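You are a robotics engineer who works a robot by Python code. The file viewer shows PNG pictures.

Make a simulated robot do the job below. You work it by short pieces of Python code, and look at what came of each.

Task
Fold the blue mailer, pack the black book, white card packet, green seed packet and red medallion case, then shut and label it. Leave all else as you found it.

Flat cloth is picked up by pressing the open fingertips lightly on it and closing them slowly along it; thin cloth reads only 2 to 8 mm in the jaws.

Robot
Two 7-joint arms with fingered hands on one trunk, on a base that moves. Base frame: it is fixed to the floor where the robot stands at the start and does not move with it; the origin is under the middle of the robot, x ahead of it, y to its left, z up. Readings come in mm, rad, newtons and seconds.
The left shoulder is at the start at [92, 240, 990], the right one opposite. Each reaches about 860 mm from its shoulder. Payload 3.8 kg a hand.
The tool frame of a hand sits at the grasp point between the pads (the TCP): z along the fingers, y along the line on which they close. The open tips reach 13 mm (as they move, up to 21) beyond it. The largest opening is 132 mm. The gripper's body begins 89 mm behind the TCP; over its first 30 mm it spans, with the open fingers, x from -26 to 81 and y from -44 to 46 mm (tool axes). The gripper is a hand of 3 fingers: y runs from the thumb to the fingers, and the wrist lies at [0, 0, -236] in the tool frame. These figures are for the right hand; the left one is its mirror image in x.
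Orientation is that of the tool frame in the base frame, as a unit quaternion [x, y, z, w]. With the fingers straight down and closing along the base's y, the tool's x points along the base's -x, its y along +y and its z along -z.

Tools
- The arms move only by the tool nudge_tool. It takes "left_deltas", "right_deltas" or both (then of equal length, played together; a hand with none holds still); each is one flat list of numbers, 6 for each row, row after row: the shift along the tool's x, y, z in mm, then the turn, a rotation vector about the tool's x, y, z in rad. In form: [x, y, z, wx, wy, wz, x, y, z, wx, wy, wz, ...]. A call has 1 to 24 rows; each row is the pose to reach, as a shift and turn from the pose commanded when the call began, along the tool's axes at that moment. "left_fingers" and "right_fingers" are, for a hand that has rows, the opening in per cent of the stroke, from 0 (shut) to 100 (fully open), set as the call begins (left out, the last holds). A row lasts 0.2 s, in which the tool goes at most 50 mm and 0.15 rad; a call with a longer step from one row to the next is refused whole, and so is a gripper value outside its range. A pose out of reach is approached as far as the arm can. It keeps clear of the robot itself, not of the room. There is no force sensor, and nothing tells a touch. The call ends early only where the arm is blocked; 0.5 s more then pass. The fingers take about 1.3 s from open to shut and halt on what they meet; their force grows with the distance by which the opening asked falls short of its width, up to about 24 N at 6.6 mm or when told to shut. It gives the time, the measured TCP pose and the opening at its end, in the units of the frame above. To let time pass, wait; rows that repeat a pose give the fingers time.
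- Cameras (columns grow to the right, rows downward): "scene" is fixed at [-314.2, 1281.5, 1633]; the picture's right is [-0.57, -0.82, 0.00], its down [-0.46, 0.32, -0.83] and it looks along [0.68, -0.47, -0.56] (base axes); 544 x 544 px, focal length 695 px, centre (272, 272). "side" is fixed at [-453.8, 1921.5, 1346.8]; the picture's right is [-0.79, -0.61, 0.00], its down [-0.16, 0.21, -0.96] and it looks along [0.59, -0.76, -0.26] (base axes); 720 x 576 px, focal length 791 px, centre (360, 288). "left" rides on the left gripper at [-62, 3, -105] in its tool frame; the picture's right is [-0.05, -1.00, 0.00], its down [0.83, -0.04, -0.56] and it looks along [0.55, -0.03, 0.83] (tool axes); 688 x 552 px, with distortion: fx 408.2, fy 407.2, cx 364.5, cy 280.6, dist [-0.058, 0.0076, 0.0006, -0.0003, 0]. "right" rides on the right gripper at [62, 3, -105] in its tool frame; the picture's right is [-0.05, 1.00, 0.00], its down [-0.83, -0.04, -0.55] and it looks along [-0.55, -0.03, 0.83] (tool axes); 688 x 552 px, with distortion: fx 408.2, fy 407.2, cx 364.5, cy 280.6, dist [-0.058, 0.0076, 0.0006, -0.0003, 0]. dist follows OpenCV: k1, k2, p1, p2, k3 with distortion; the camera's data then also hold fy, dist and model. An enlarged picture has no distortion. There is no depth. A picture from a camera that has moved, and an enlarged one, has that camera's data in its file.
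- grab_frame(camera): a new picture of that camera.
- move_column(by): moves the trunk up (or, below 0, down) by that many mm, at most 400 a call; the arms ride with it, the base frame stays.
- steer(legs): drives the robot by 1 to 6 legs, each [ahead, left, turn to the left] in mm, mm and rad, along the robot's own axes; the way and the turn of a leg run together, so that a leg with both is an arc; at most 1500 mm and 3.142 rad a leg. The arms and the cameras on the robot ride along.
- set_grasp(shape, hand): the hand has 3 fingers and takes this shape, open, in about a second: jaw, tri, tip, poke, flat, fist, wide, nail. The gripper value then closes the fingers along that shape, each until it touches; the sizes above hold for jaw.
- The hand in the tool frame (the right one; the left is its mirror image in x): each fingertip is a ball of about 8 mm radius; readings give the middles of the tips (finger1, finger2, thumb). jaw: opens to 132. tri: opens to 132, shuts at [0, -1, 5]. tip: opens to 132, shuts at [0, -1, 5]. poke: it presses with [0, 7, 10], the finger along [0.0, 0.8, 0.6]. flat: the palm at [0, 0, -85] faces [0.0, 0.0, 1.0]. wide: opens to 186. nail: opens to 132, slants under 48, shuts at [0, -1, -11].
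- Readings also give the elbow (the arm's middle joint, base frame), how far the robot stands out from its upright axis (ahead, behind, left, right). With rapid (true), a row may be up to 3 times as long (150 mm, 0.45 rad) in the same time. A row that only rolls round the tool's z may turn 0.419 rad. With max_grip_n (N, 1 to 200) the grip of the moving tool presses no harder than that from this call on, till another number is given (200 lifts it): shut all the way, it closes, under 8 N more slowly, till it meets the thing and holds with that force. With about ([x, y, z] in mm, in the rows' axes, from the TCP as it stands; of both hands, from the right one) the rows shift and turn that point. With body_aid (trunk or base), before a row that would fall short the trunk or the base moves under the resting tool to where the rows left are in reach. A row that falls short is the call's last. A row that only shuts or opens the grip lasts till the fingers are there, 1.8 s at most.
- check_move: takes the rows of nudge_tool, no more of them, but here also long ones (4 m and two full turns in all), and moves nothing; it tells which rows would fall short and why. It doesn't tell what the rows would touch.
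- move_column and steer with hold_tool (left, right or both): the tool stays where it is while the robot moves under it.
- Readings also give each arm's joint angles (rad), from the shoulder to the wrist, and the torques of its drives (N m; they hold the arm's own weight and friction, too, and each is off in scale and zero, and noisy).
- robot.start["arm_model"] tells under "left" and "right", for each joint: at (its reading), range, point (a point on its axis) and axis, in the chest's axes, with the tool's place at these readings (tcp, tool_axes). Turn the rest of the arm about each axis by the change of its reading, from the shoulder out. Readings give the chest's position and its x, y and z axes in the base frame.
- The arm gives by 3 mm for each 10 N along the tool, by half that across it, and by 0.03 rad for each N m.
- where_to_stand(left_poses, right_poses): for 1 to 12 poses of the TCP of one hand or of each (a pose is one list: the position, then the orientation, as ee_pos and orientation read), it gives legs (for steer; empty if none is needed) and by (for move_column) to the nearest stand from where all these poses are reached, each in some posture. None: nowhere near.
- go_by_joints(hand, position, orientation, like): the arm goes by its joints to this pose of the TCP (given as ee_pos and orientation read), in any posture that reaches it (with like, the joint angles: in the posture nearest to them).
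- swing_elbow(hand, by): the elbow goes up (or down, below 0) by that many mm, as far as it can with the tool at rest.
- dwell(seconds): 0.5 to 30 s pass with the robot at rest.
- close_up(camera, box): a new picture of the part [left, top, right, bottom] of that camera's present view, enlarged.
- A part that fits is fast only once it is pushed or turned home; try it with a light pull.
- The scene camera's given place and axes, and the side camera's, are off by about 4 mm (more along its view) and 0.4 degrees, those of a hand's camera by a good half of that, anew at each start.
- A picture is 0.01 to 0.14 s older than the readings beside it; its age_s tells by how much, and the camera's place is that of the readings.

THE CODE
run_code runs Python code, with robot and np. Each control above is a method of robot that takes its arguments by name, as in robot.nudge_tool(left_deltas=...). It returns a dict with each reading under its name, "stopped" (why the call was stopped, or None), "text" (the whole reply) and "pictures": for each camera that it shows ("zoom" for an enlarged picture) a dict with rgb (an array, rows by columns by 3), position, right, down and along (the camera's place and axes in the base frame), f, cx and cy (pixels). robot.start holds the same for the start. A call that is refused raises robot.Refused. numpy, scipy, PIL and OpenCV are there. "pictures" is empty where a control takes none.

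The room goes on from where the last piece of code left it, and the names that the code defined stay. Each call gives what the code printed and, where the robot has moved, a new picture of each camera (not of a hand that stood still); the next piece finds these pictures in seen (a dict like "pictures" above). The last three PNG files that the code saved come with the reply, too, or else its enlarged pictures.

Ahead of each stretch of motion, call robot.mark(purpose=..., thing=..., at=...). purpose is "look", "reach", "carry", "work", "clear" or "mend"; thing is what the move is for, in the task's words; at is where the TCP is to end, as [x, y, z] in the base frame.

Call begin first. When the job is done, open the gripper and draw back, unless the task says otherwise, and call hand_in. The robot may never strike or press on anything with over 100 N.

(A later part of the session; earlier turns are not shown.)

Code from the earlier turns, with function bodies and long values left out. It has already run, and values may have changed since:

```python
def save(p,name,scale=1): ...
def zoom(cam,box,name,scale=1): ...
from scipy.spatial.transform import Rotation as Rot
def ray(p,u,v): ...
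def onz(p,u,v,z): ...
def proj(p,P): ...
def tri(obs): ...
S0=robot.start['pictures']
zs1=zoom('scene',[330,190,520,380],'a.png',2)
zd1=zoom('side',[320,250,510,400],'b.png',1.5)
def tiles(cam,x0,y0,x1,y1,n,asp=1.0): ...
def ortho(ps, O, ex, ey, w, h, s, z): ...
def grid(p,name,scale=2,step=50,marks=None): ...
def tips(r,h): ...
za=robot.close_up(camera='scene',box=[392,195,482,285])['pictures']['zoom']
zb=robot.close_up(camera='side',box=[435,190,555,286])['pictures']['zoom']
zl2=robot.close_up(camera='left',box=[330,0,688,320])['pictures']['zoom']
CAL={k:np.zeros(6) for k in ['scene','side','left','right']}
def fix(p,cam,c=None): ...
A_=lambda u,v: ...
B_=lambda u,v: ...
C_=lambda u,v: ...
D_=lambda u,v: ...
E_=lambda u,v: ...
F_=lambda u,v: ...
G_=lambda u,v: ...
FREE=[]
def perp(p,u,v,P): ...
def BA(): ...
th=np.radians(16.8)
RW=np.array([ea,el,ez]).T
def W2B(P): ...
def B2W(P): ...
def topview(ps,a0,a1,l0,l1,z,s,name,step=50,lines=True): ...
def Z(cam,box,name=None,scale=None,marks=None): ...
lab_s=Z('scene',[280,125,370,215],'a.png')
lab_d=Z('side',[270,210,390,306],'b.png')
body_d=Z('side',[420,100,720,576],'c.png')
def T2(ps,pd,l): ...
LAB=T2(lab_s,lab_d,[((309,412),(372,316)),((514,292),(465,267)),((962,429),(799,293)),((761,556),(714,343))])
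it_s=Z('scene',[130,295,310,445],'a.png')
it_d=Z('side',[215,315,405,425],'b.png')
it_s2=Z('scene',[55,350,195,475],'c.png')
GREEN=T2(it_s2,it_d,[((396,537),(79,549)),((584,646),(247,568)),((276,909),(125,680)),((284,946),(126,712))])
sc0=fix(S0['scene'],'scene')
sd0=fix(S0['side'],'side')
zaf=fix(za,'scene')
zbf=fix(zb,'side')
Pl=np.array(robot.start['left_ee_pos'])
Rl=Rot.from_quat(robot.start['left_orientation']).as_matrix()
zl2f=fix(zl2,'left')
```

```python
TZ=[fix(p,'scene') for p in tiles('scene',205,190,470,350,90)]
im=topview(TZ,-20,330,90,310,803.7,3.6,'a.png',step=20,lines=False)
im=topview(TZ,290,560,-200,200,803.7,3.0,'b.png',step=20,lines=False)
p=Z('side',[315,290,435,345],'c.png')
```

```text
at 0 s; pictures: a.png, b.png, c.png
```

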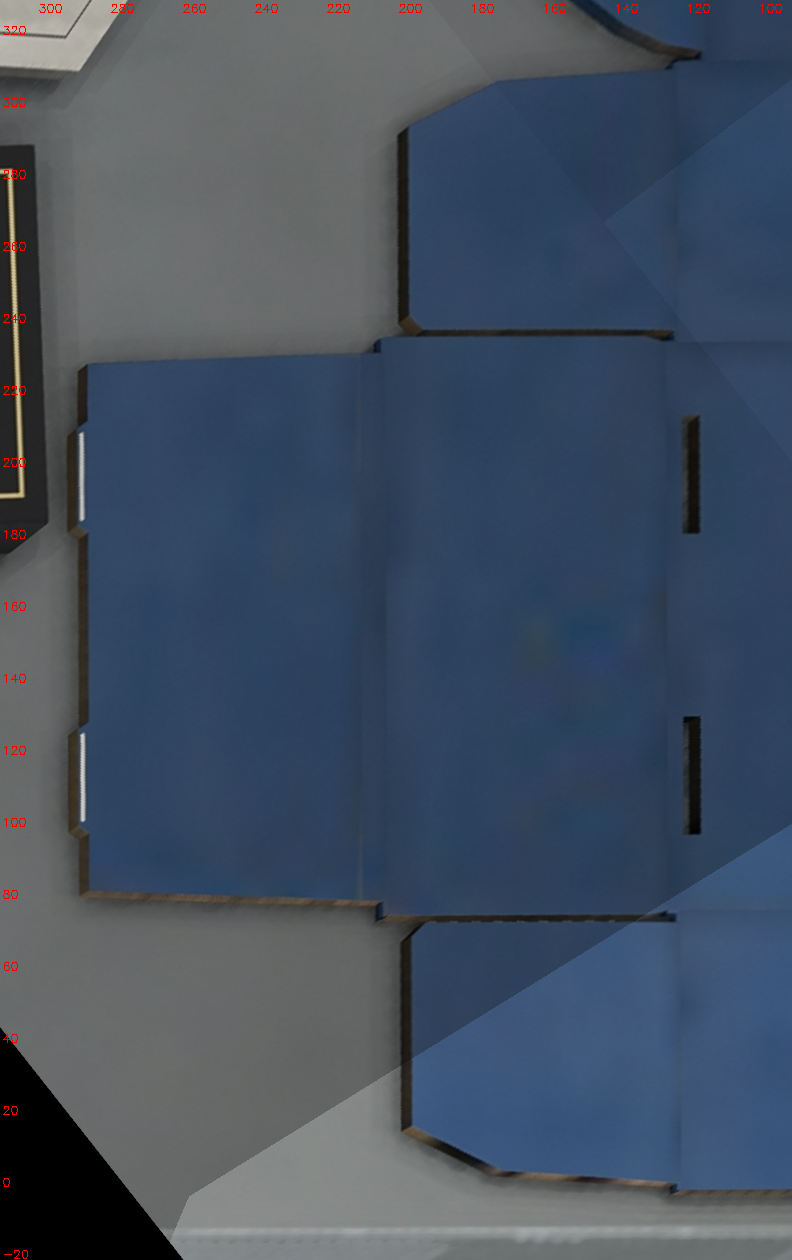

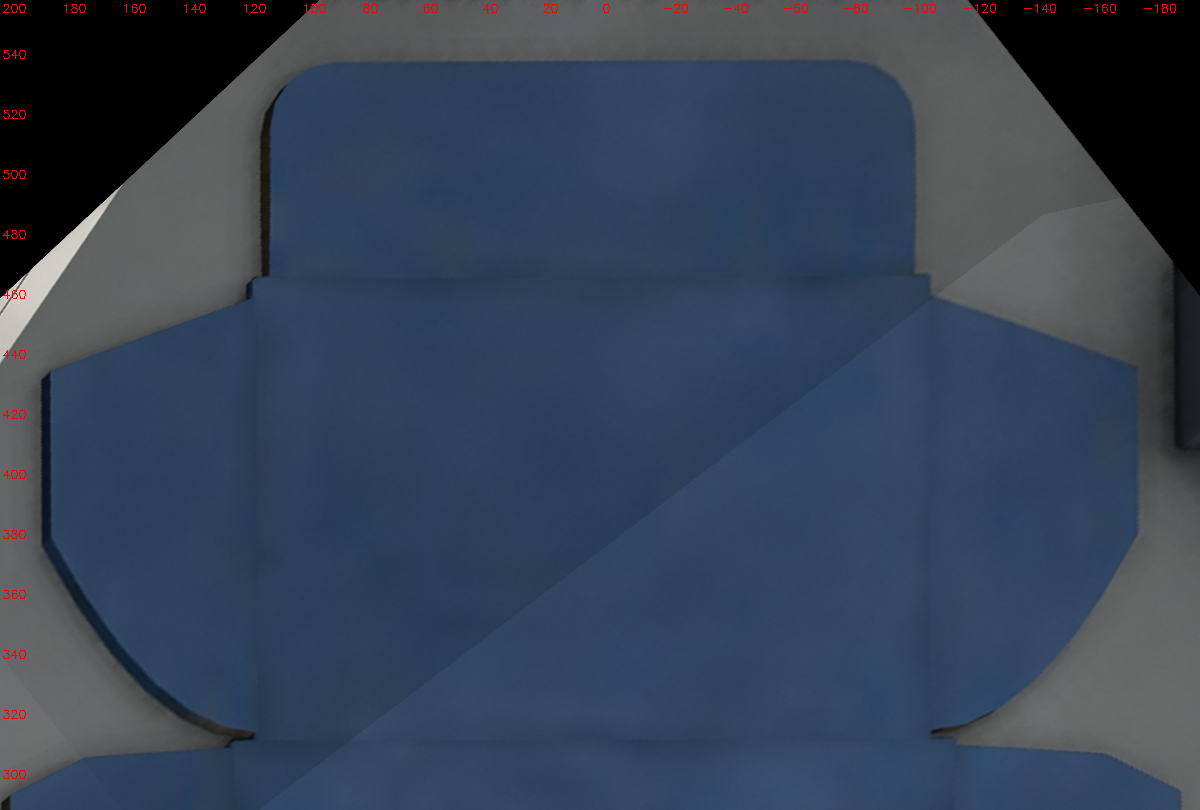

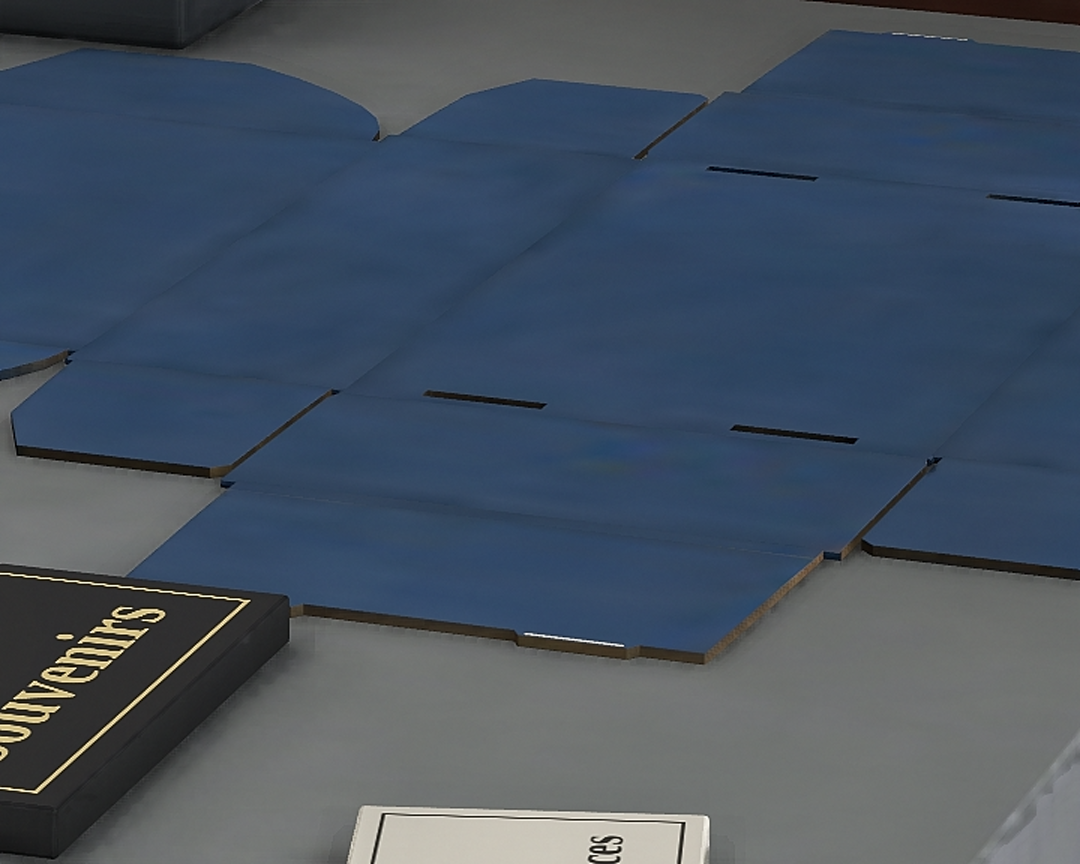

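```python
lib=r'''
import numpy as np, cv2
from PIL import Image
from scipy.spatial.transform import Rotation as Rot, Slerp
from scipy.optimize import least_squares
ZT=801.0; ZH=802.4; TH=2.8
A=np.array([1.,0,0]);L=np.array([0,1.,0]);U=np.array([0,0,1.])
def rv(ax,deg): return Rot.from_rotvec(np.array(ax,float)/np.linalg.norm(ax)*np.radians(deg)).as_matrix()
def mir(P,s): return [(x,s*y) for x,y in P]
PAN={'base':(None,None,None,[(-79.2,-123),(79.2,-123),(79.2,123),(-79.2,123)]),
 'F':('base',(-79.2,0),(0,1,0),[(-79.2,-121),(-156.6,-121),(-156.6,121),(-79.2,121)]),
 'B':('base',(79.2,0),(0,-1,0),[(79.2,-121),(156.7,-121),(156.7,121),(79.2,121)]),
 'lid':('B',(156.7,0),(0,-1,0),[(156.7,-112.3),(311.7,-112.3),(311.7,112.3),(156.7,112.3)]),
 'tuck':('lid',(310.6,0),(0,-1,0),[(310.6,-107.5),(362,-107.5),(377,-101),(383.3,-86),(383.3,86),(377,101),(362,107.5),(310.6,107.5)])}
for n,s in (('L',1),('R',-1)):
    PAN['eF'+n]=('F',(0,s*119.8),(s,0,0),mir([(-82.2,119.8),(-155,119.8),(-150.4,170.3),(-138.8,194.8),(-86,194.8),(-82.2,191)],s))
    PAN['eB'+n]=('B',(0,s*119.8),(s,0,0),mir([(82.2,119.8),(155,119.8),(151.4,170.3),(138.8,194.8),(86,194.8),(82.2,191)],s))
    PAN['S'+n]=('base',(0,s*123),(s,0,0),mir([(-80.4,123),(80.4,123),(80.4,202.8),(-80.4,202.8)],s))
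    PAN['P'+n]=('S'+n,(0,s*201.4),(s,0,0),mir([(-76.4,201.4),(76.4,201.4),(76.4,208),(-76.4,208)],s))
    PAN['I'+n]=('P'+n,(0,s*208),(s,0,0),mir([(-76.4,208),(76.4,208),(73,284.2),(-73,284.2)],s))
    PAN['w'+n]=('lid',(0,s*111),(s,0,0),mir([(158.7,111),(162.7,130),(177.7,150),(198.7,166),(224.7,181),(280.7,181),(304.7,111)],s))
BOX=dict(a=156.3,l=1.4,yaw=0.17,z=0.,pitch=0.,roll=0.);BOX.update({k:0. for k in PAN if k!='base'})
def ptf(n,b):
    par,pt,ax,_=PAN[n]
    if par is None: return rv(U,b['yaw'])@rv(L,b['pitch'])@rv(A,b['roll']),np.array([b['a'],b['l'],ZH+b['z']])
    R,t=ptf(par,b);Rh=rv(ax,b[n]);p=np.array([*pt,0.])
    return R@Rh,t+R@(p-Rh@p)
def ppt(n,x,y,z=0,b=None,**kw):
    b=dict(BOX if b is None else b,**kw);R,t=ptf(n,b);return R@np.array([x,y,z],float)+t
def poly(n,b,z=0):
    R,t=ptf(n,b);return np.array([[x,y,z] for x,y in PAN[n][3]])@R.T+t
def drawbox(im,p,b,scale,names=None,col=(255,255,0),z=0):
    for n in (names or PAN):
        P=poly(n,b,z);P=np.vstack([np.linspace(P[i],P[(i+1)%len(P)],6) for i in range(len(P))]);PB=W2B(P)
        if ((PB-p['position'])@p['along']).min()<15: continue
        q=proj(p,PB)*scale-.5
        if abs(q).max()<20000: cv2.polylines(im,[np.round(q*16).astype(np.int32)],True,col,1,cv2.LINE_AA,4)
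def over(p,name,scale=2,b=None,names=None,marks=None,gain=1.0,z=0):
    im=cv2.resize(p['rgb'],None,fx=scale,fy=scale,interpolation=cv2.INTER_CUBIC)
    if gain!=1: im=np.clip(im*gain,0,255).astype(np.uint8)
    if b is not False:
        o=im.copy();drawbox(o,p,BOX if b is None else b,scale,names,z=z);im=cv2.addWeighted(im,.45,o,.55,0)
    if marks is not None:
        for q in proj(p,W2B(marks))*scale:
            if abs(q).max()<5000: cv2.drawMarker(im,(int(q[0]),int(q[1])),(255,0,0),cv2.MARKER_CROSS,10,1)
    Image.fromarray(im).save(name)
# ---- arm model
AM=robot.start['arm_model']
def fk(h,q):
    m=AM[h];R=np.eye(3);t=np.zeros(3);pts=[];axs=[]
    for i in range(7):
        p=np.array(m['point'][i]);ax=np.array(m['axis'][i]);ax=ax/np.linalg.norm(ax)
        pts.append(R@p+t);axs.append(R@ax)
        Ri=Rot.from_rotvec(ax*(q[i]-m['at'][i])).as_matrix();t=t+R@(p-Ri@p);R=R@Ri
    return R@np.array(m['tcp'])+t,R@Rot.from_matrix(np.array(m['tool_axes']).T).as_matrix(),np.array(pts),np.array(axs)
def chestW(r=None):
    r=r or LAST;return B2W(r['chest position']),RW.T@np.array(r['chest axes']).T
def ik(h,P,R,q0,ch=None,it=60,w=0.02):
    cp,cR=ch or chestW();Pc=cR.T@(P-cp);Rc=cR.T@R;rg=np.array(AM[h]['range']);q=np.array(q0,float);mid=rg.mean(1);hw=(rg[:,1]-rg[:,0])/2
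    for k in range(it):
        p,r,pts,axs=fk(h,q);e=np.r_[(Pc-p)/300,Rot.from_matrix(Rc@r.T).as_rotvec()]
        if np.linalg.norm(e)<1e-3 and k>3: break
        J=np.vstack([np.cross(axs,p-pts).T/300,axs.T]);act=np.ones(7)
        g=-w*((q-mid)/hw)**7*5
        for _ in range(3):
            Ja=J*act;Ji=Ja.T@np.linalg.inv(Ja@Ja.T+1e-3*np.eye(6));dq=Ji@e+(np.eye(7)-Ji@Ja)@(g*act)
            bad=((q+dq>rg[:,1]-.02)&(dq>0))|((q+dq<rg[:,0]+.02)&(dq<0))
            if not (bad&(act>0)).any(): break
            act[bad]=0
        n=abs(dq).max();q=np.clip(q+dq*act*min(1,.25/max(n,1e-9)),rg[:,0]+.02,rg[:,1]-.02)
    p,r,pts,axs=fk(h,q)
    return q,np.linalg.norm(Pc-p),np.linalg.norm(Rot.from_matrix(Rc@r.T).as_rotvec()),pts@cR.T+cp
# ---- motion (work frame W: a ahead, l left, z up)
LAST=dict(robot.start);CMD={}
def meas(h,r=None):
    r=r or LAST;return B2W(r[h+'_ee_pos']),RW.T@Rot.from_quat(r[h+'_orientation']).as_matrix()
def tipsW(h,r=None): return B2W(tips(r or LAST,h))
def sync(*hs):
    for h in hs or ('left','right'): CMD[h]=meas(h)
sync()
def upd(r):
    LAST.update({k:v for k,v in r.items() if v is not None or k=='stopped'})
    if r.get('stopped'): print('STOPPED',r['stopped'])
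    return r
def ori(z,y):
    z=np.array(z,float);z/=np.linalg.norm(z);y=np.array(y,float);y-=z*(y@z);y/=np.linalg.norm(y);return np.array([np.cross(y,z),y,z]).T
def interp(p0,p1,f):
    return p0[0]+(p1[0]-p0[0])*f, p0[1]@Rot.from_rotvec(Rot.from_matrix(p0[1].T@p1[1]).as_rotvec()*f).as_matrix()
def dist(p0,p1): return np.linalg.norm(p1[0]-p0[0]),np.linalg.norm(Rot.from_matrix(p0[1].T@p1[1]).as_rotvec())
def rows(start,wps,mm=42,rad=.135):
    out=[];c=start
    for w in wps:
        t=(np.array(w[0],float),c[1] if w[1] is None else w[1]);m=w[2] if len(w)>2 else mm
        d,a=dist(c,t);n=max(1,int(np.ceil(max(d/m,a/rad)-1e-6)))
        out+=[interp(c,t,(i+1)/n) for i in range(n)];c=t
    return out
def deltas(c,rs):
    return [float(v) for P,R in rs for v in np.r_[c[1].T@(P-c[0]),Rot.from_matrix(c[1].T@R).as_rotvec()]]
def resamp(c,rs,n):
    if len(rs)>=n: return rs
    al=[c]+rs;out=[]
    for i in range(1,n+1):
        f=i*len(rs)/n;k=min(int(f),len(rs)-1);out.append(interp(al[k],al[k+1],f-k))
    return out
def mark(purpose,thing,P): robot.mark(purpose=purpose,thing=thing,at=[round(float(v),1) for v in W2B(P)])
def status():
    for h in ('left','right'):
        P,R=meas(h);d=P-CMD[h][0];an=np.degrees(Rot.from_matrix(R@CMD[h][1].T).as_rotvec())
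        print(h,P.round(1),'err',d.round(1),an.round(1),'w',LAST[h+'_grip_width'],LAST[h+'_shape'],'q',np.round(LAST[h+'_joint angles'],2),'elb',B2W(LAST[h+'_elbow']).round(0))
def go(left=None,right=None,lf=None,rf=None,mm=42,rad=.135,quiet=False,**kw):
    RS={h:rows(CMD[h],w,mm,rad) for h,w in (('left',left),('right',right)) if w}
    n=max(len(v) for v in RS.values());RS={h:resamp(CMD[h],v,n) for h,v in RS.items()}
    nc=int(np.ceil(n/24));sz=int(np.ceil(n/nc));fg={'left':lf,'right':rf}
    for i in range(0,n,sz):
        a=dict(kw)
        for h in RS:
            a[h+'_deltas']=deltas(CMD[h],RS[h][i:i+sz])
            if i==0 and fg[h] is not None: a[h+'_fingers']=float(fg[h])
        r=upd(robot.nudge_tool(**a))
        for h in RS: CMD[h]=RS[h][i:i+sz][-1]
        if r.get('stopped') or any(dist(CMD[h],meas(h))[0]>12 for h in RS): print('SHORT',r['text'][:600]);status();raise RuntimeError('move fell short')
    if not quiet: status()
    return r
def chk(left=None,right=None,mm=42,rad=.135):
    a={}
    RS={h:rows(CMD[h],w,400,1.0) for h,w in (('left',left),('right',right)) if w};n=max(len(v) for v in RS.values())
    for h in RS: a[h+'_deltas']=deltas(CMD[h],resamp(CMD[h],RS[h],n))
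    print(robot.check_move(**a)['text'])
def sim(h,wps,q0=None,start=None,ch=None,every=0):
    q=np.array(LAST[h+'_joint angles'] if q0 is None else q0);rs=rows(start or CMD[h],wps);rg=np.array(AM[h]['range']);worst=0;mg=np.full(7,9.)
    for i,(P,R) in enumerate(rs):
        q,e,a,pts=ik(h,P,R,q,ch);worst=max(worst,e,a*200);mg=np.minimum(mg,np.minimum(q-rg[:,0],rg[:,1]-q))
        if every and i%every==0: print('  ',P.round(0),q.round(2),round(e,1),pts[3].round(0))
    print(h,'rows',len(rs),'worst',round(worst,1),'margins',mg.round(2),'end q',q.round(2),'elbow',pts[3].round(0));return q
def G(cam): return fix(robot.grab_frame(camera=cam)['pictures'][cam],cam)
def look(cam,P,half,name=None,scale=None,**kw):
    p0=fix(S0[cam],cam) if cam in('scene','side') else G(cam)
    u,v=proj(p0,W2B(P))[0];r=half*p0['f']/((W2B(P)-p0['position'])@p0['along']);H,W=p0['rgb'].shape[:2];ry=r*H/W
    r=min(r,W/2);ry=min(ry,H/2);u=np.clip(u,r,W-r);v=np.clip(v,ry,H-ry)
    p=Z(cam,[u-r,v-ry,u+r,v+ry])
    if name: over(p,name,scale or (2 if cam=='scene' else 1.5),**kw)
    return p
'''
open('lib.py','w').write(lib);exec(lib)
status();print(chestW())
for h in ('left','right'):
    p,r,pts,axs=fk(h,AM[h]['at']);print(np.linalg.norm(np.diff(pts,axis=0),axis=1).round(0),np.linalg.norm(pts[5]-pts[1]))
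over(fix(zs1,'scene'),'a.png',2,z=1.4);over(fix(zd1,'side'),'b.png',1.5,z=1.4)
```

```text
left [-27.1  83.7 957.4] err [0. 0. 0.] [0. 0. 0.] w 132.1 jaw q [ 1.05  2.3  -0.35  1.91 -0.91  1.54 -1.23] elb [-281.  239. 1185.]
right [ -89.6 -257.2  961.9] err [0. 0. 0.] [0. 0. 0.] w 132.1 jaw q [ 2.27  0.44 -0.9   1.51  1.7  -2.01  0.06] elb [-180. -511. 1067.]
(array([-472.01767986, -223.40700503, 1002.3       ]), array([[ 0.80730753,  0.2890318 ,  0.51455923],
       [-0.24374051,  0.9573195 , -0.15535459],
       [-0.5375    ,  0.        ,  0.8433    ]]))
[ 69.  97. 228. 100. 202.  55.] 406.21288753558764
[ 69.  97. 228. 100. 202.  55.] 491.8154531935734
at 0 s; pictures: a.png, b.png
```

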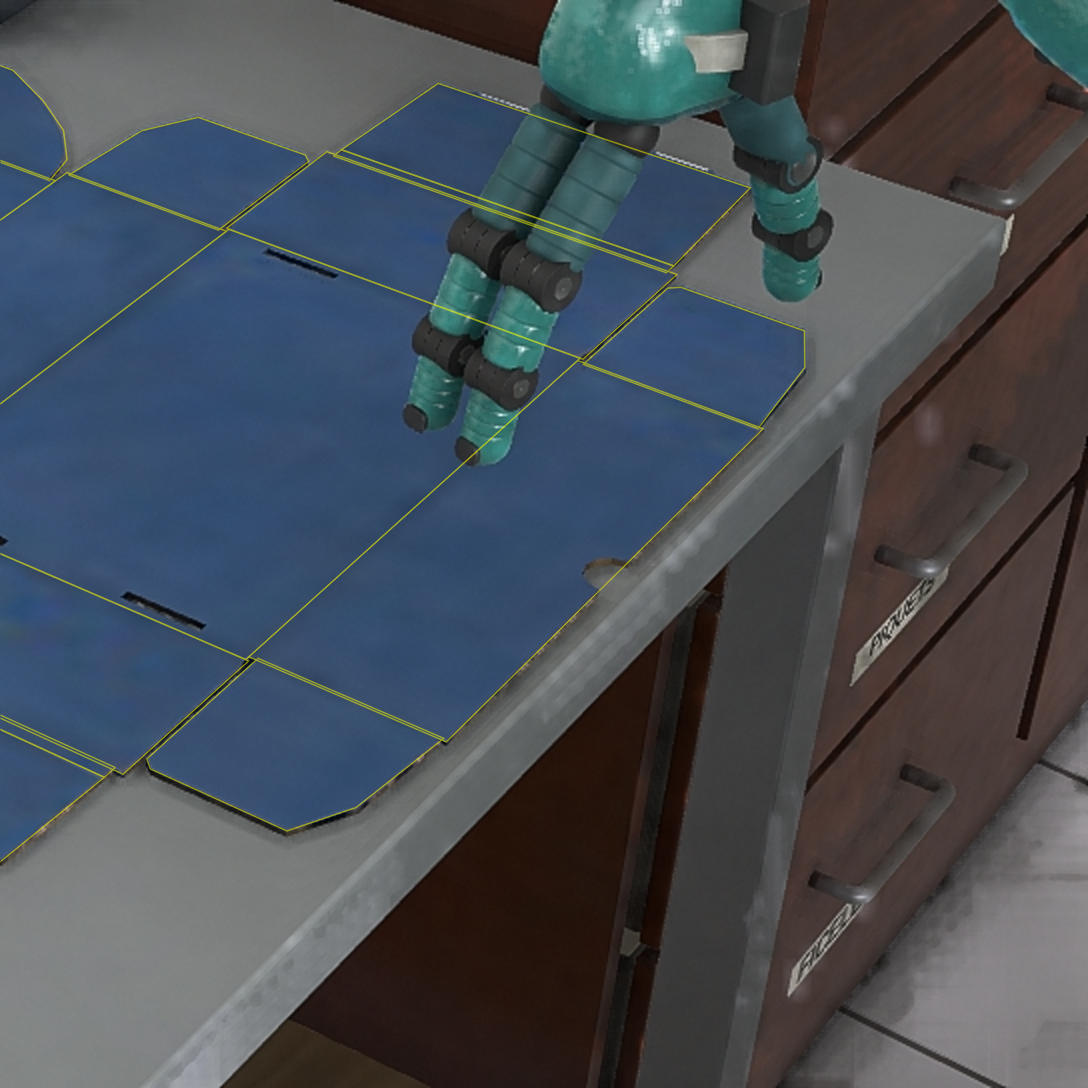

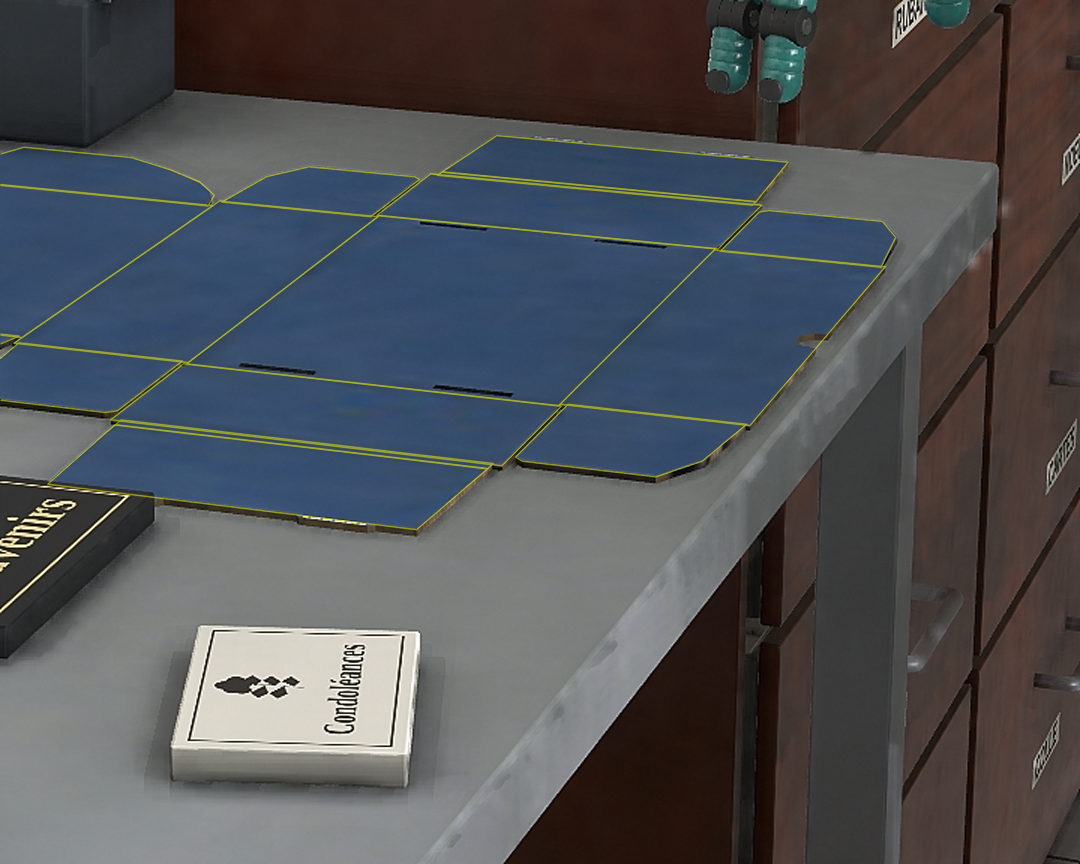

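```python
mark('reach','blue mailer',CMD['left'][0]+U*110)
r=upd(robot.move_column(by=110));sync();status();print(r['text'])
```

```text
left [ -25.8   83.  1065.2] err [0. 0. 0.] [0. 0. 0.] w 132.1 jaw q [ 0.51  2.08  0.13  1.81 -1.04  1.66 -1.15] elb [-267.  258. 1262.]
right [ -87.4 -257.9 1069.3] err [0. 0. 0.] [0. 0. 0.] w 132.1 jaw q [ 2.09  0.39 -0.88  1.42  1.66 -2.01 -0.04] elb [-204. -503. 1178.]
clock: 1.9
left_ee_pos: [393.8, 422.8, 1065.2]
left_orientation: [-0.001, 1.0, 0.001, -0.001]
left_grip_width: 132.1
left_shape: jaw
left_fingertips: [[-12.2, 73.9, 5.3], [12.3, 74.0, 5.4], [0.4, -74.6, 4.2]]
left_joint angles: [0.513, 2.084, 0.127, 1.812, -1.037, 1.663, -1.15]
left_joint torques: [5.56, 7.63, 5.29, -1.48, -0.01, 0.08, -0.01]
left_elbow: [111.8, 520.8, 1261.9]
right_ee_pos: [433.4, 78.7, 1069.3]
right_orientation: [0.0, 1.0, -0.001, -0.003]
right_grip_width: 132.1
right_shape: jaw
right_fingertips: [[11.8, 74.1, 5.0], [-11.6, 73.8, 5.0], [-0.2, -75.5, 3.7]]
right_joint angles: [2.094, 0.391, -0.881, 1.421, 1.655, -2.009, -0.042]
right_joint torques: [12.92, 3.98, 6.29, 0.03, -0.04, -0.1, -0.09]
right_elbow: [392.1, -189.4, 1178.5]
trunk travel left (down, up): [-410.0, 72.0]
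robot x, y, heading: [-1.1, 0.1, -0.001]
stands out: [481.0, 280.0, 596.0, 303.0]
chest position: [31.3, 0.8, 1111.9]
chest axes: [[0.9237, -0.0001, -0.3831], [0.0, 1.0, -0.0003], [0.3831, 0.0003, 0.9237]]
at 2 s; pictures: scene, right, left, side
```

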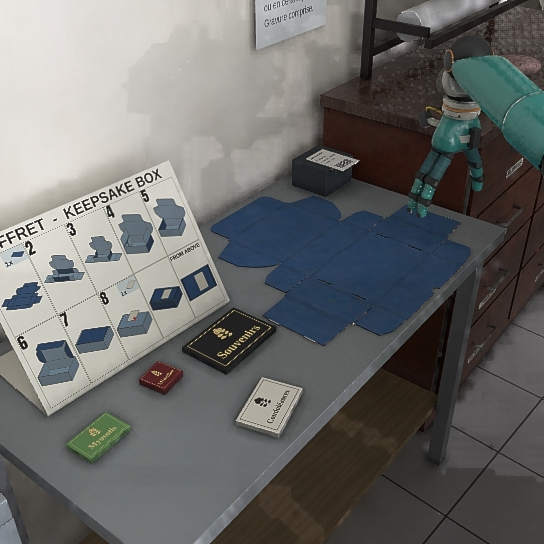

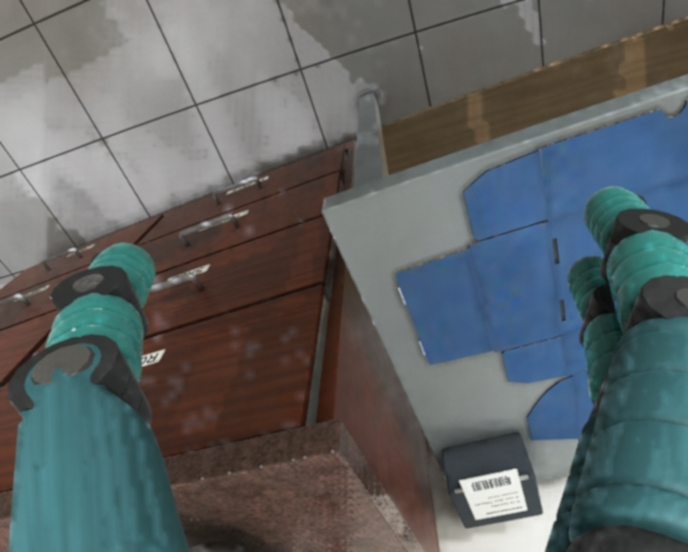

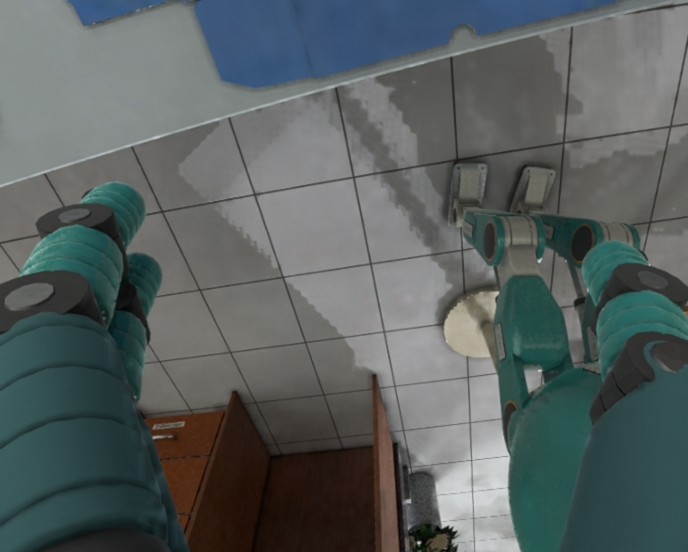

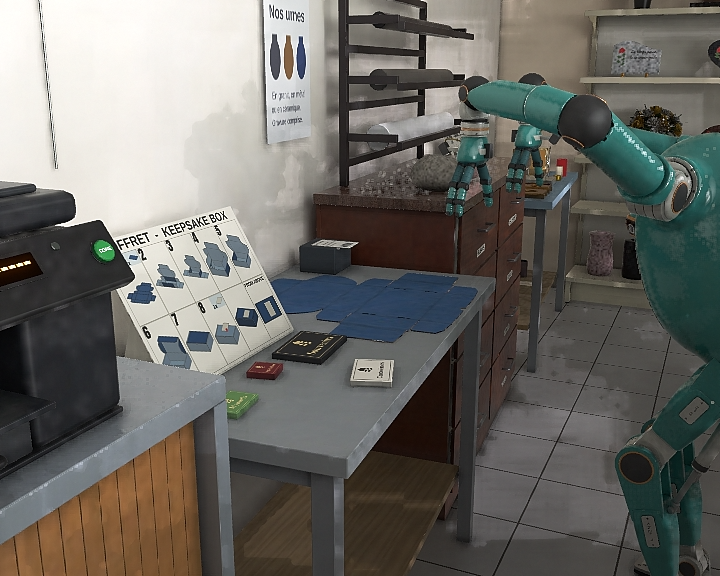

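```python
pr=fix(seen['right'],'right');R1=pr
print('cab corner',B2W(onz(pr,340,421,999.7)),B2W(onz(pr,338,441,999.7)),B2W(onz(pr,440,551,999.7)))
print('table corner',B2W(onz(pr,322,210,801)))
zr2=Z('right',[420,410,580,540],'a.png',1.5,marks=W2B(LAB))
cR0=np.array(LAST['chest axes']).T
def stand(a,l=0): return np.array([a+32,l,1112.]),cR0
def hd(tilt,y,yaw=0,side=0):
    # fingers down, tilted forward by tilt (toward +a), leaning toward +l by side
    R=rv(U,yaw)@rv(A,side)@rv(L,-tilt);return R@ori(-U,y)
for a in (-380,-340,-300):
    print('---',a);ch=stand(a)
    stL=(np.array([a+395,423,1065.]),hd(0,L));stR=(np.array([a+434,79,1069.]),hd(0,L))
    sim('left',[((131,20,806),hd(25,L)),((27,20,806),hd(25,L))],start=stL,ch=ch)
    for y in (L,-L):
        q=sim('right',[((100,-100,1000),hd(20,y*0.1+A if y[1]<0 else y)),((165,-172,800),hd(0,y))],start=stR,ch=ch)
        q=sim('right',[((185,-120,856),hd(-20,y)),((62,-120,856),hd(70,y))],q,start=(np.array([165,-172,800.]),hd(0,y)),ch=ch)
```

```text
cab corner [  60.79396706 -329.27526834  999.7       ] [  80.87604316 -338.82454016  999.7       ] [ 276.54436168 -313.14152932  999.7       ]
table corner [  -8.41716424 -332.06838953  801.        ]
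--- -380
left rows 15 worst 156.5 margins [0.26 0.03 1.28 0.09 0.85 0.52 1.92] end q [-0.89  2.53  1.25  2.43 -2.02  0.97  0.24] elbow [-102.  428. 1229.]
right rows 11 worst 0.1 margins [0.88 0.95 1.17 0.42 1.18 0.1  2.41] end q [ 1.7   0.98 -1.39  1.58  1.53 -1.36 -0.59] elbow [ -22. -397. 1100.]
right rows 15 worst 0.0 margins [0.84 0.84 0.17 0.02 1.   0.02 1.74] end q [ 2.13  0.44 -2.4   2.47  0.28 -1.98  1.26] elbow [  20. -214. 1157.]
right rows 25 worst 0.1 margins [0.81 0.89 1.03 0.42 1.1  0.1  0.45] end q [ 1.79  0.99 -1.53  1.58  1.6  -1.28  2.55] elbow [ -19. -392. 1121.]
right rows 15 worst 0.2 margins [1.   0.96 0.96 0.03 0.92 0.16 0.08] end q [ 0.52  0.56 -0.85  2.47 -0.64 -1.51  2.58] elbow [-249. -380.  819.]
--- -340
left rows 15 worst 148.6 margins [0.3  0.06 1.31 0.07 0.85 0.5  1.93] end q [-0.85  2.51  1.21  2.45 -2.02  0.94  0.3 ] elbow [ -69.  433. 1236.]
right rows 11 worst 0.1 margins [0.88 0.95 1.16 0.28 1.17 0.1  2.53] end q [ 1.69  1.05 -1.41  1.77  1.51 -1.34 -0.47] elbow [   6. -416. 1105.]
right rows 15 worst 24.1 margins [0.54 0.54 0.19 0.02 0.98 0.13 1.42] end q [ 2.34  0.14 -2.37  2.49  0.7  -1.88  1.58] elbow [  26. -104. 1196.]
right rows 25 worst 0.1 margins [0.79 0.89 1.02 0.28 1.09 0.1  0.33] end q [ 1.79  1.06 -1.54  1.77  1.57 -1.26  2.67] elbow [  10. -411. 1127.]
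right rows 15 worst 51.4 margins [0.81 0.03 0.72 0.04 0.9  0.03 0.17] end q [-0.28 -0.37 -0.51  2.47 -0.51 -0.67  1.5 ] elbow [-447. -112.  853.]
--- -300
left rows 15 worst 151.4 margins [0.35 0.08 1.34 0.08 0.83 0.49 1.94] end q [-0.8   2.49  1.18  2.43 -1.81  0.95  0.12] elbow [ -36.  436. 1243.]
right rows 11 worst 0.1 margins [0.88 0.95 1.15 0.16 1.15 0.1  2.64] end q [ 1.68  1.11 -1.42  1.94  1.48 -1.33 -0.36] elbow [  36. -432. 1109.]
right rows 15 worst 52.4 margins [0.59 0.22 0.17 0.09 0.97 0.11 1.16] end q [ 2.38 -0.18 -2.4   2.42  0.95 -1.86  1.85] elbow [  17.  -19. 1168.]
right rows 25 worst 0.1 margins [0.76 0.89 1.01 0.15 1.07 0.1  0.22] end q [ 1.78  1.12 -1.55  1.94  1.52 -1.25  2.79] elbow [  39. -426. 1131.]
right rows 15 worst 108.1 margins [0.58 0.59 0.46 0.3  0.89 0.11 0.06] end q [ 0.32  0.19 -1.02  2.21 -1.19 -1.46  2.58] elbow [-253. -273.  781.]
at 2 s; pictures: a.png
```

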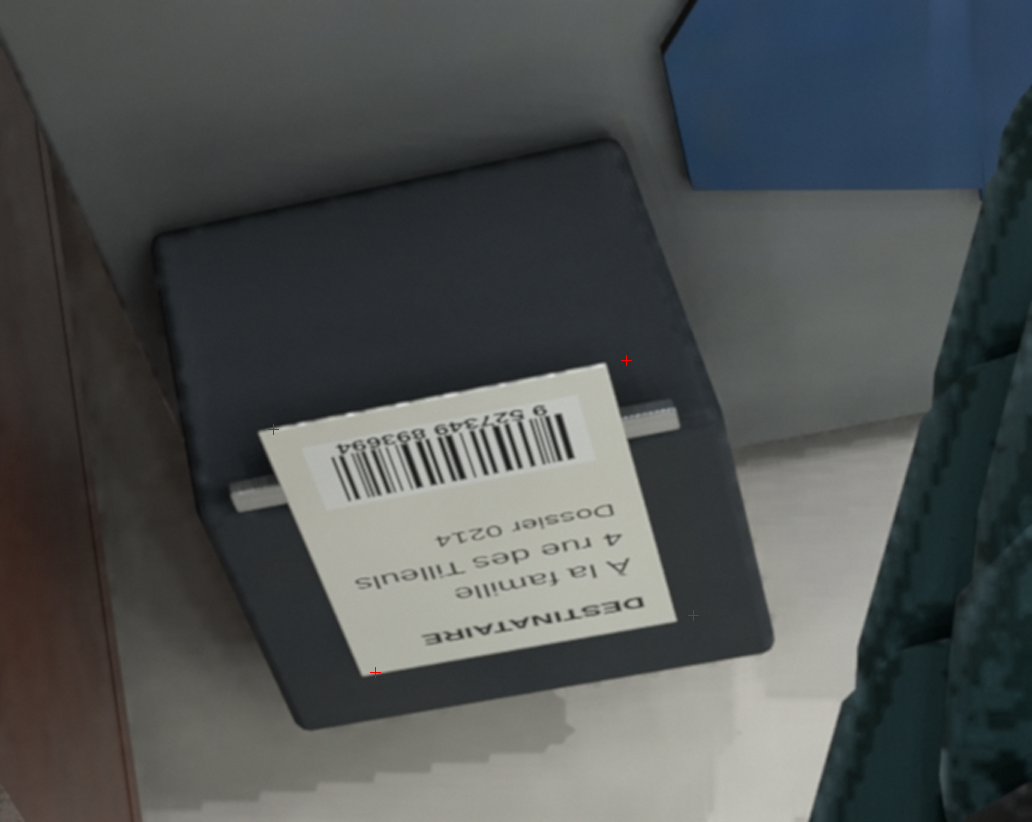

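```python
def unfix(p,cam):
    c=CAL[cam];B2=np.array([p['right'],p['down'],p['along']]).T;B=B2@Rot.from_rotvec(c[3:]).as_matrix().T
    q=dict(p);q['position']=p['position']-B@c[:3];q['right'],q['down'],q['along']=B.T;return q
ls_,ld_,lr_=unfix(lab_s,'scene'),unfix(lab_d,'side'),unfix(zr2,'right')
for (u,v),(u2,v2),(u3,v3) in [((309,412),(372,316),(677,622)),((514,292),(465,267),(362,677)),((962,429),(799,293),(258,431)),((761,556),(714,343),(607,363))]:
    FREE.append([('scene',ls_,u/2,v/2),('side',ld_,u2/1.5,v2/1.5),('right',lr_,u3/1.5,v3/1.5)])
s=BA();LAB=B2W(s.x[-12:].reshape(4,3));print(LAB.round(1));print(B2W(np.c_[s.x[25:47].reshape(-1,2),np.zeros(11)]).round(1))
def leg_to(a,l,head=th):
    x,y,h0=LAST['robot x, y, heading'];T=W2B([a,l,0]);d=np.array([T[0]-x,T[1]-y]);c,s_=np.cos(h0),np.sin(h0);d=np.array([[c,s_],[-s_,c]])@d;t=head-h0
    V=np.eye(2) if abs(t)<1e-4 else np.array([[np.sin(t),-(1-np.cos(t))],[1-np.cos(t),np.sin(t)]])/t
    return [*map(float,np.linalg.solve(V,d)),float(t)]
lg=leg_to(-400,0);print(lg)
mark('reach','blue mailer',[-6,423,1065])
r=upd(robot.steer(legs=[lg]));sync();status();print(B2W([*LAST['robot x, y, heading'][:2],0]),LAST['robot x, y, heading'],chestW())
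```

```text
scene [-0.8  0.3 -0.9] [ 0.14 -0.29  0.13]
side [-1.9 -1.6 -1.8] [-0.08  0.22 -0.01]
left [-3.1 -0.2  2.6] [ 0.05  0.02 -0.1 ]
right [-0.8 -3.1  0.7] [ 0.12  0.06 -0.05]
z 803.6575357420463 0.5121933424315449 rms 0.3776927859391913 max 1.1346904823212256
[[ 492.8 -216.8  875.8]
 [ 493.9 -293.   876. ]
 [ 379.5 -293.7  875.9]
 [ 378.7 -217.3  875.9]]
[[ 8.440e+01 -2.828e+02  0.000e+00]
 [ 2.300e+02 -2.826e+02  0.000e+00]
 [ 1.840e+01 -1.945e+02  0.000e+00]
 [ 6.000e+00 -1.696e+02  0.000e+00]
 [ 7.700e+01 -2.012e+02  0.000e+00]
 [ 1.760e+01  1.953e+02  0.000e+00]
 [ 4.600e+00  1.691e+02  0.000e+00]
 [ 1.000e-01  1.206e+02  0.000e+00]
 [ 4.000e-01  1.140e+01  0.000e+00]
 [-3.000e-01 -1.140e+01  0.000e+00]
 [ 2.963e+02 -1.935e+02  0.000e+00]]
[94.5925341786915, 224.55837419323325, 0.2942153143350474]
left [  -4.7  420.5 1065.7] err [0. 0. 0.] [0. 0. 0.] w 132.1 jaw q [ 0.52  2.09  0.13  1.81 -1.04  1.66 -1.15] elb [-285.  517. 1260.]
right [  34.2   76.6 1070.7] err [0. 0. 0.] [0. 0. 0.] w 132.1 jaw q [ 2.1   0.39 -0.88  1.42  1.66 -2.01 -0.04] elb [  -5. -190. 1181.]
[-397.19547806   -7.41432432    0.        ] [64.4, 228.9, 0.295] (array([-367.39178791,   -4.1909638 , 1110.5       ]), array([[ 9.23884496e-01, -1.43105559e-03,  3.82672810e-01],
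       [ 1.22007756e-03,  9.99993861e-01,  8.30851164e-04],
       [-3.82700000e-01, -3.00000000e-04,  9.23900000e-01]]))
at 5 s; pictures: scene, right, left, side
```

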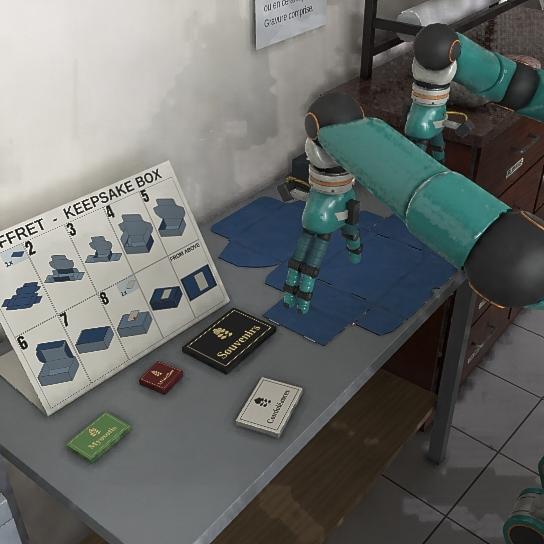

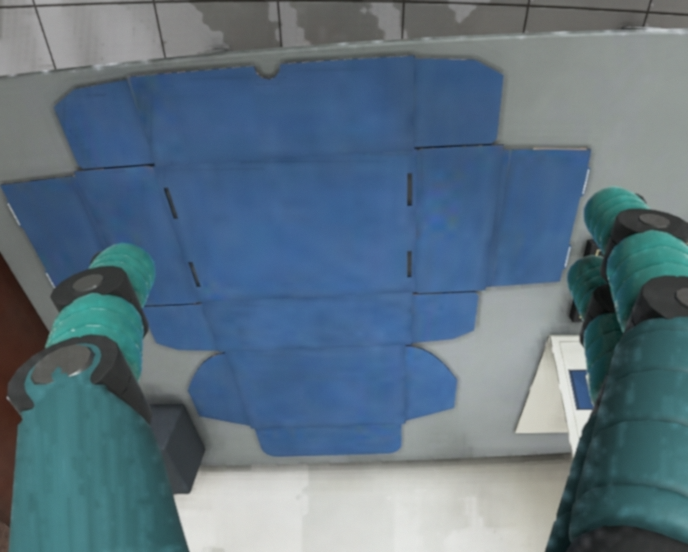

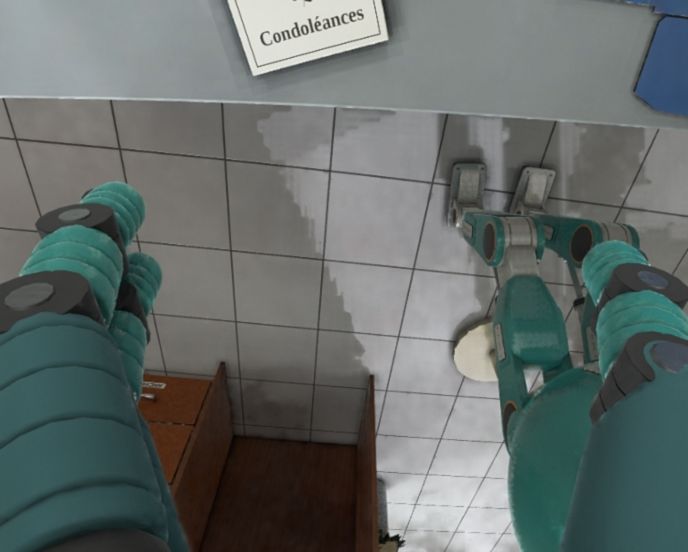

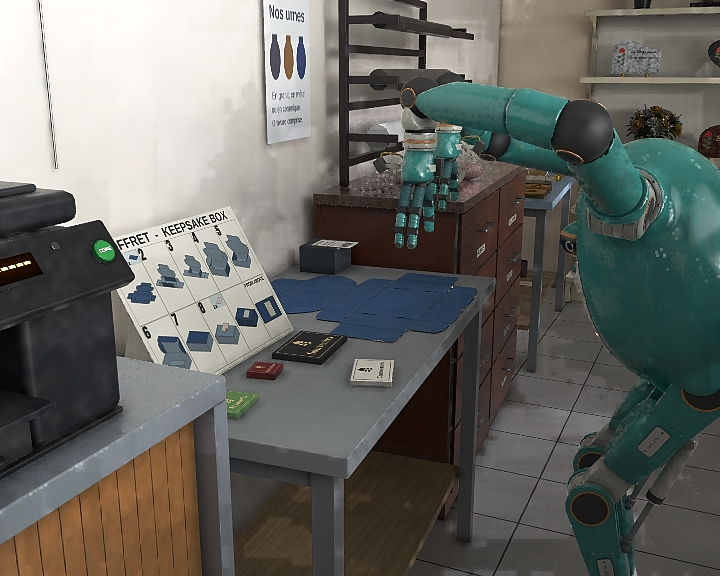

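```python
BOX.update(a=156.6,l=0.3,yaw=0.05)
zr3=Z('right',[0,30,600,480],'a.png',2,z=1.4)  if False else None
zr3=Z('right',[0,30,330,300]);over(zr3,'a.png',1.7,z=1.4,gain=1.3)
zr4=Z('right',[280,30,610,300]);over(zr4,'b.png',1.7,z=1.4,gain=1.3)
zr5=Z('right',[140,250,500,480]);over(zr5,'c.png',1.7,z=1.4,gain=1.3)
```

```text
at 5 s; pictures: a.png, b.png, c.png
```

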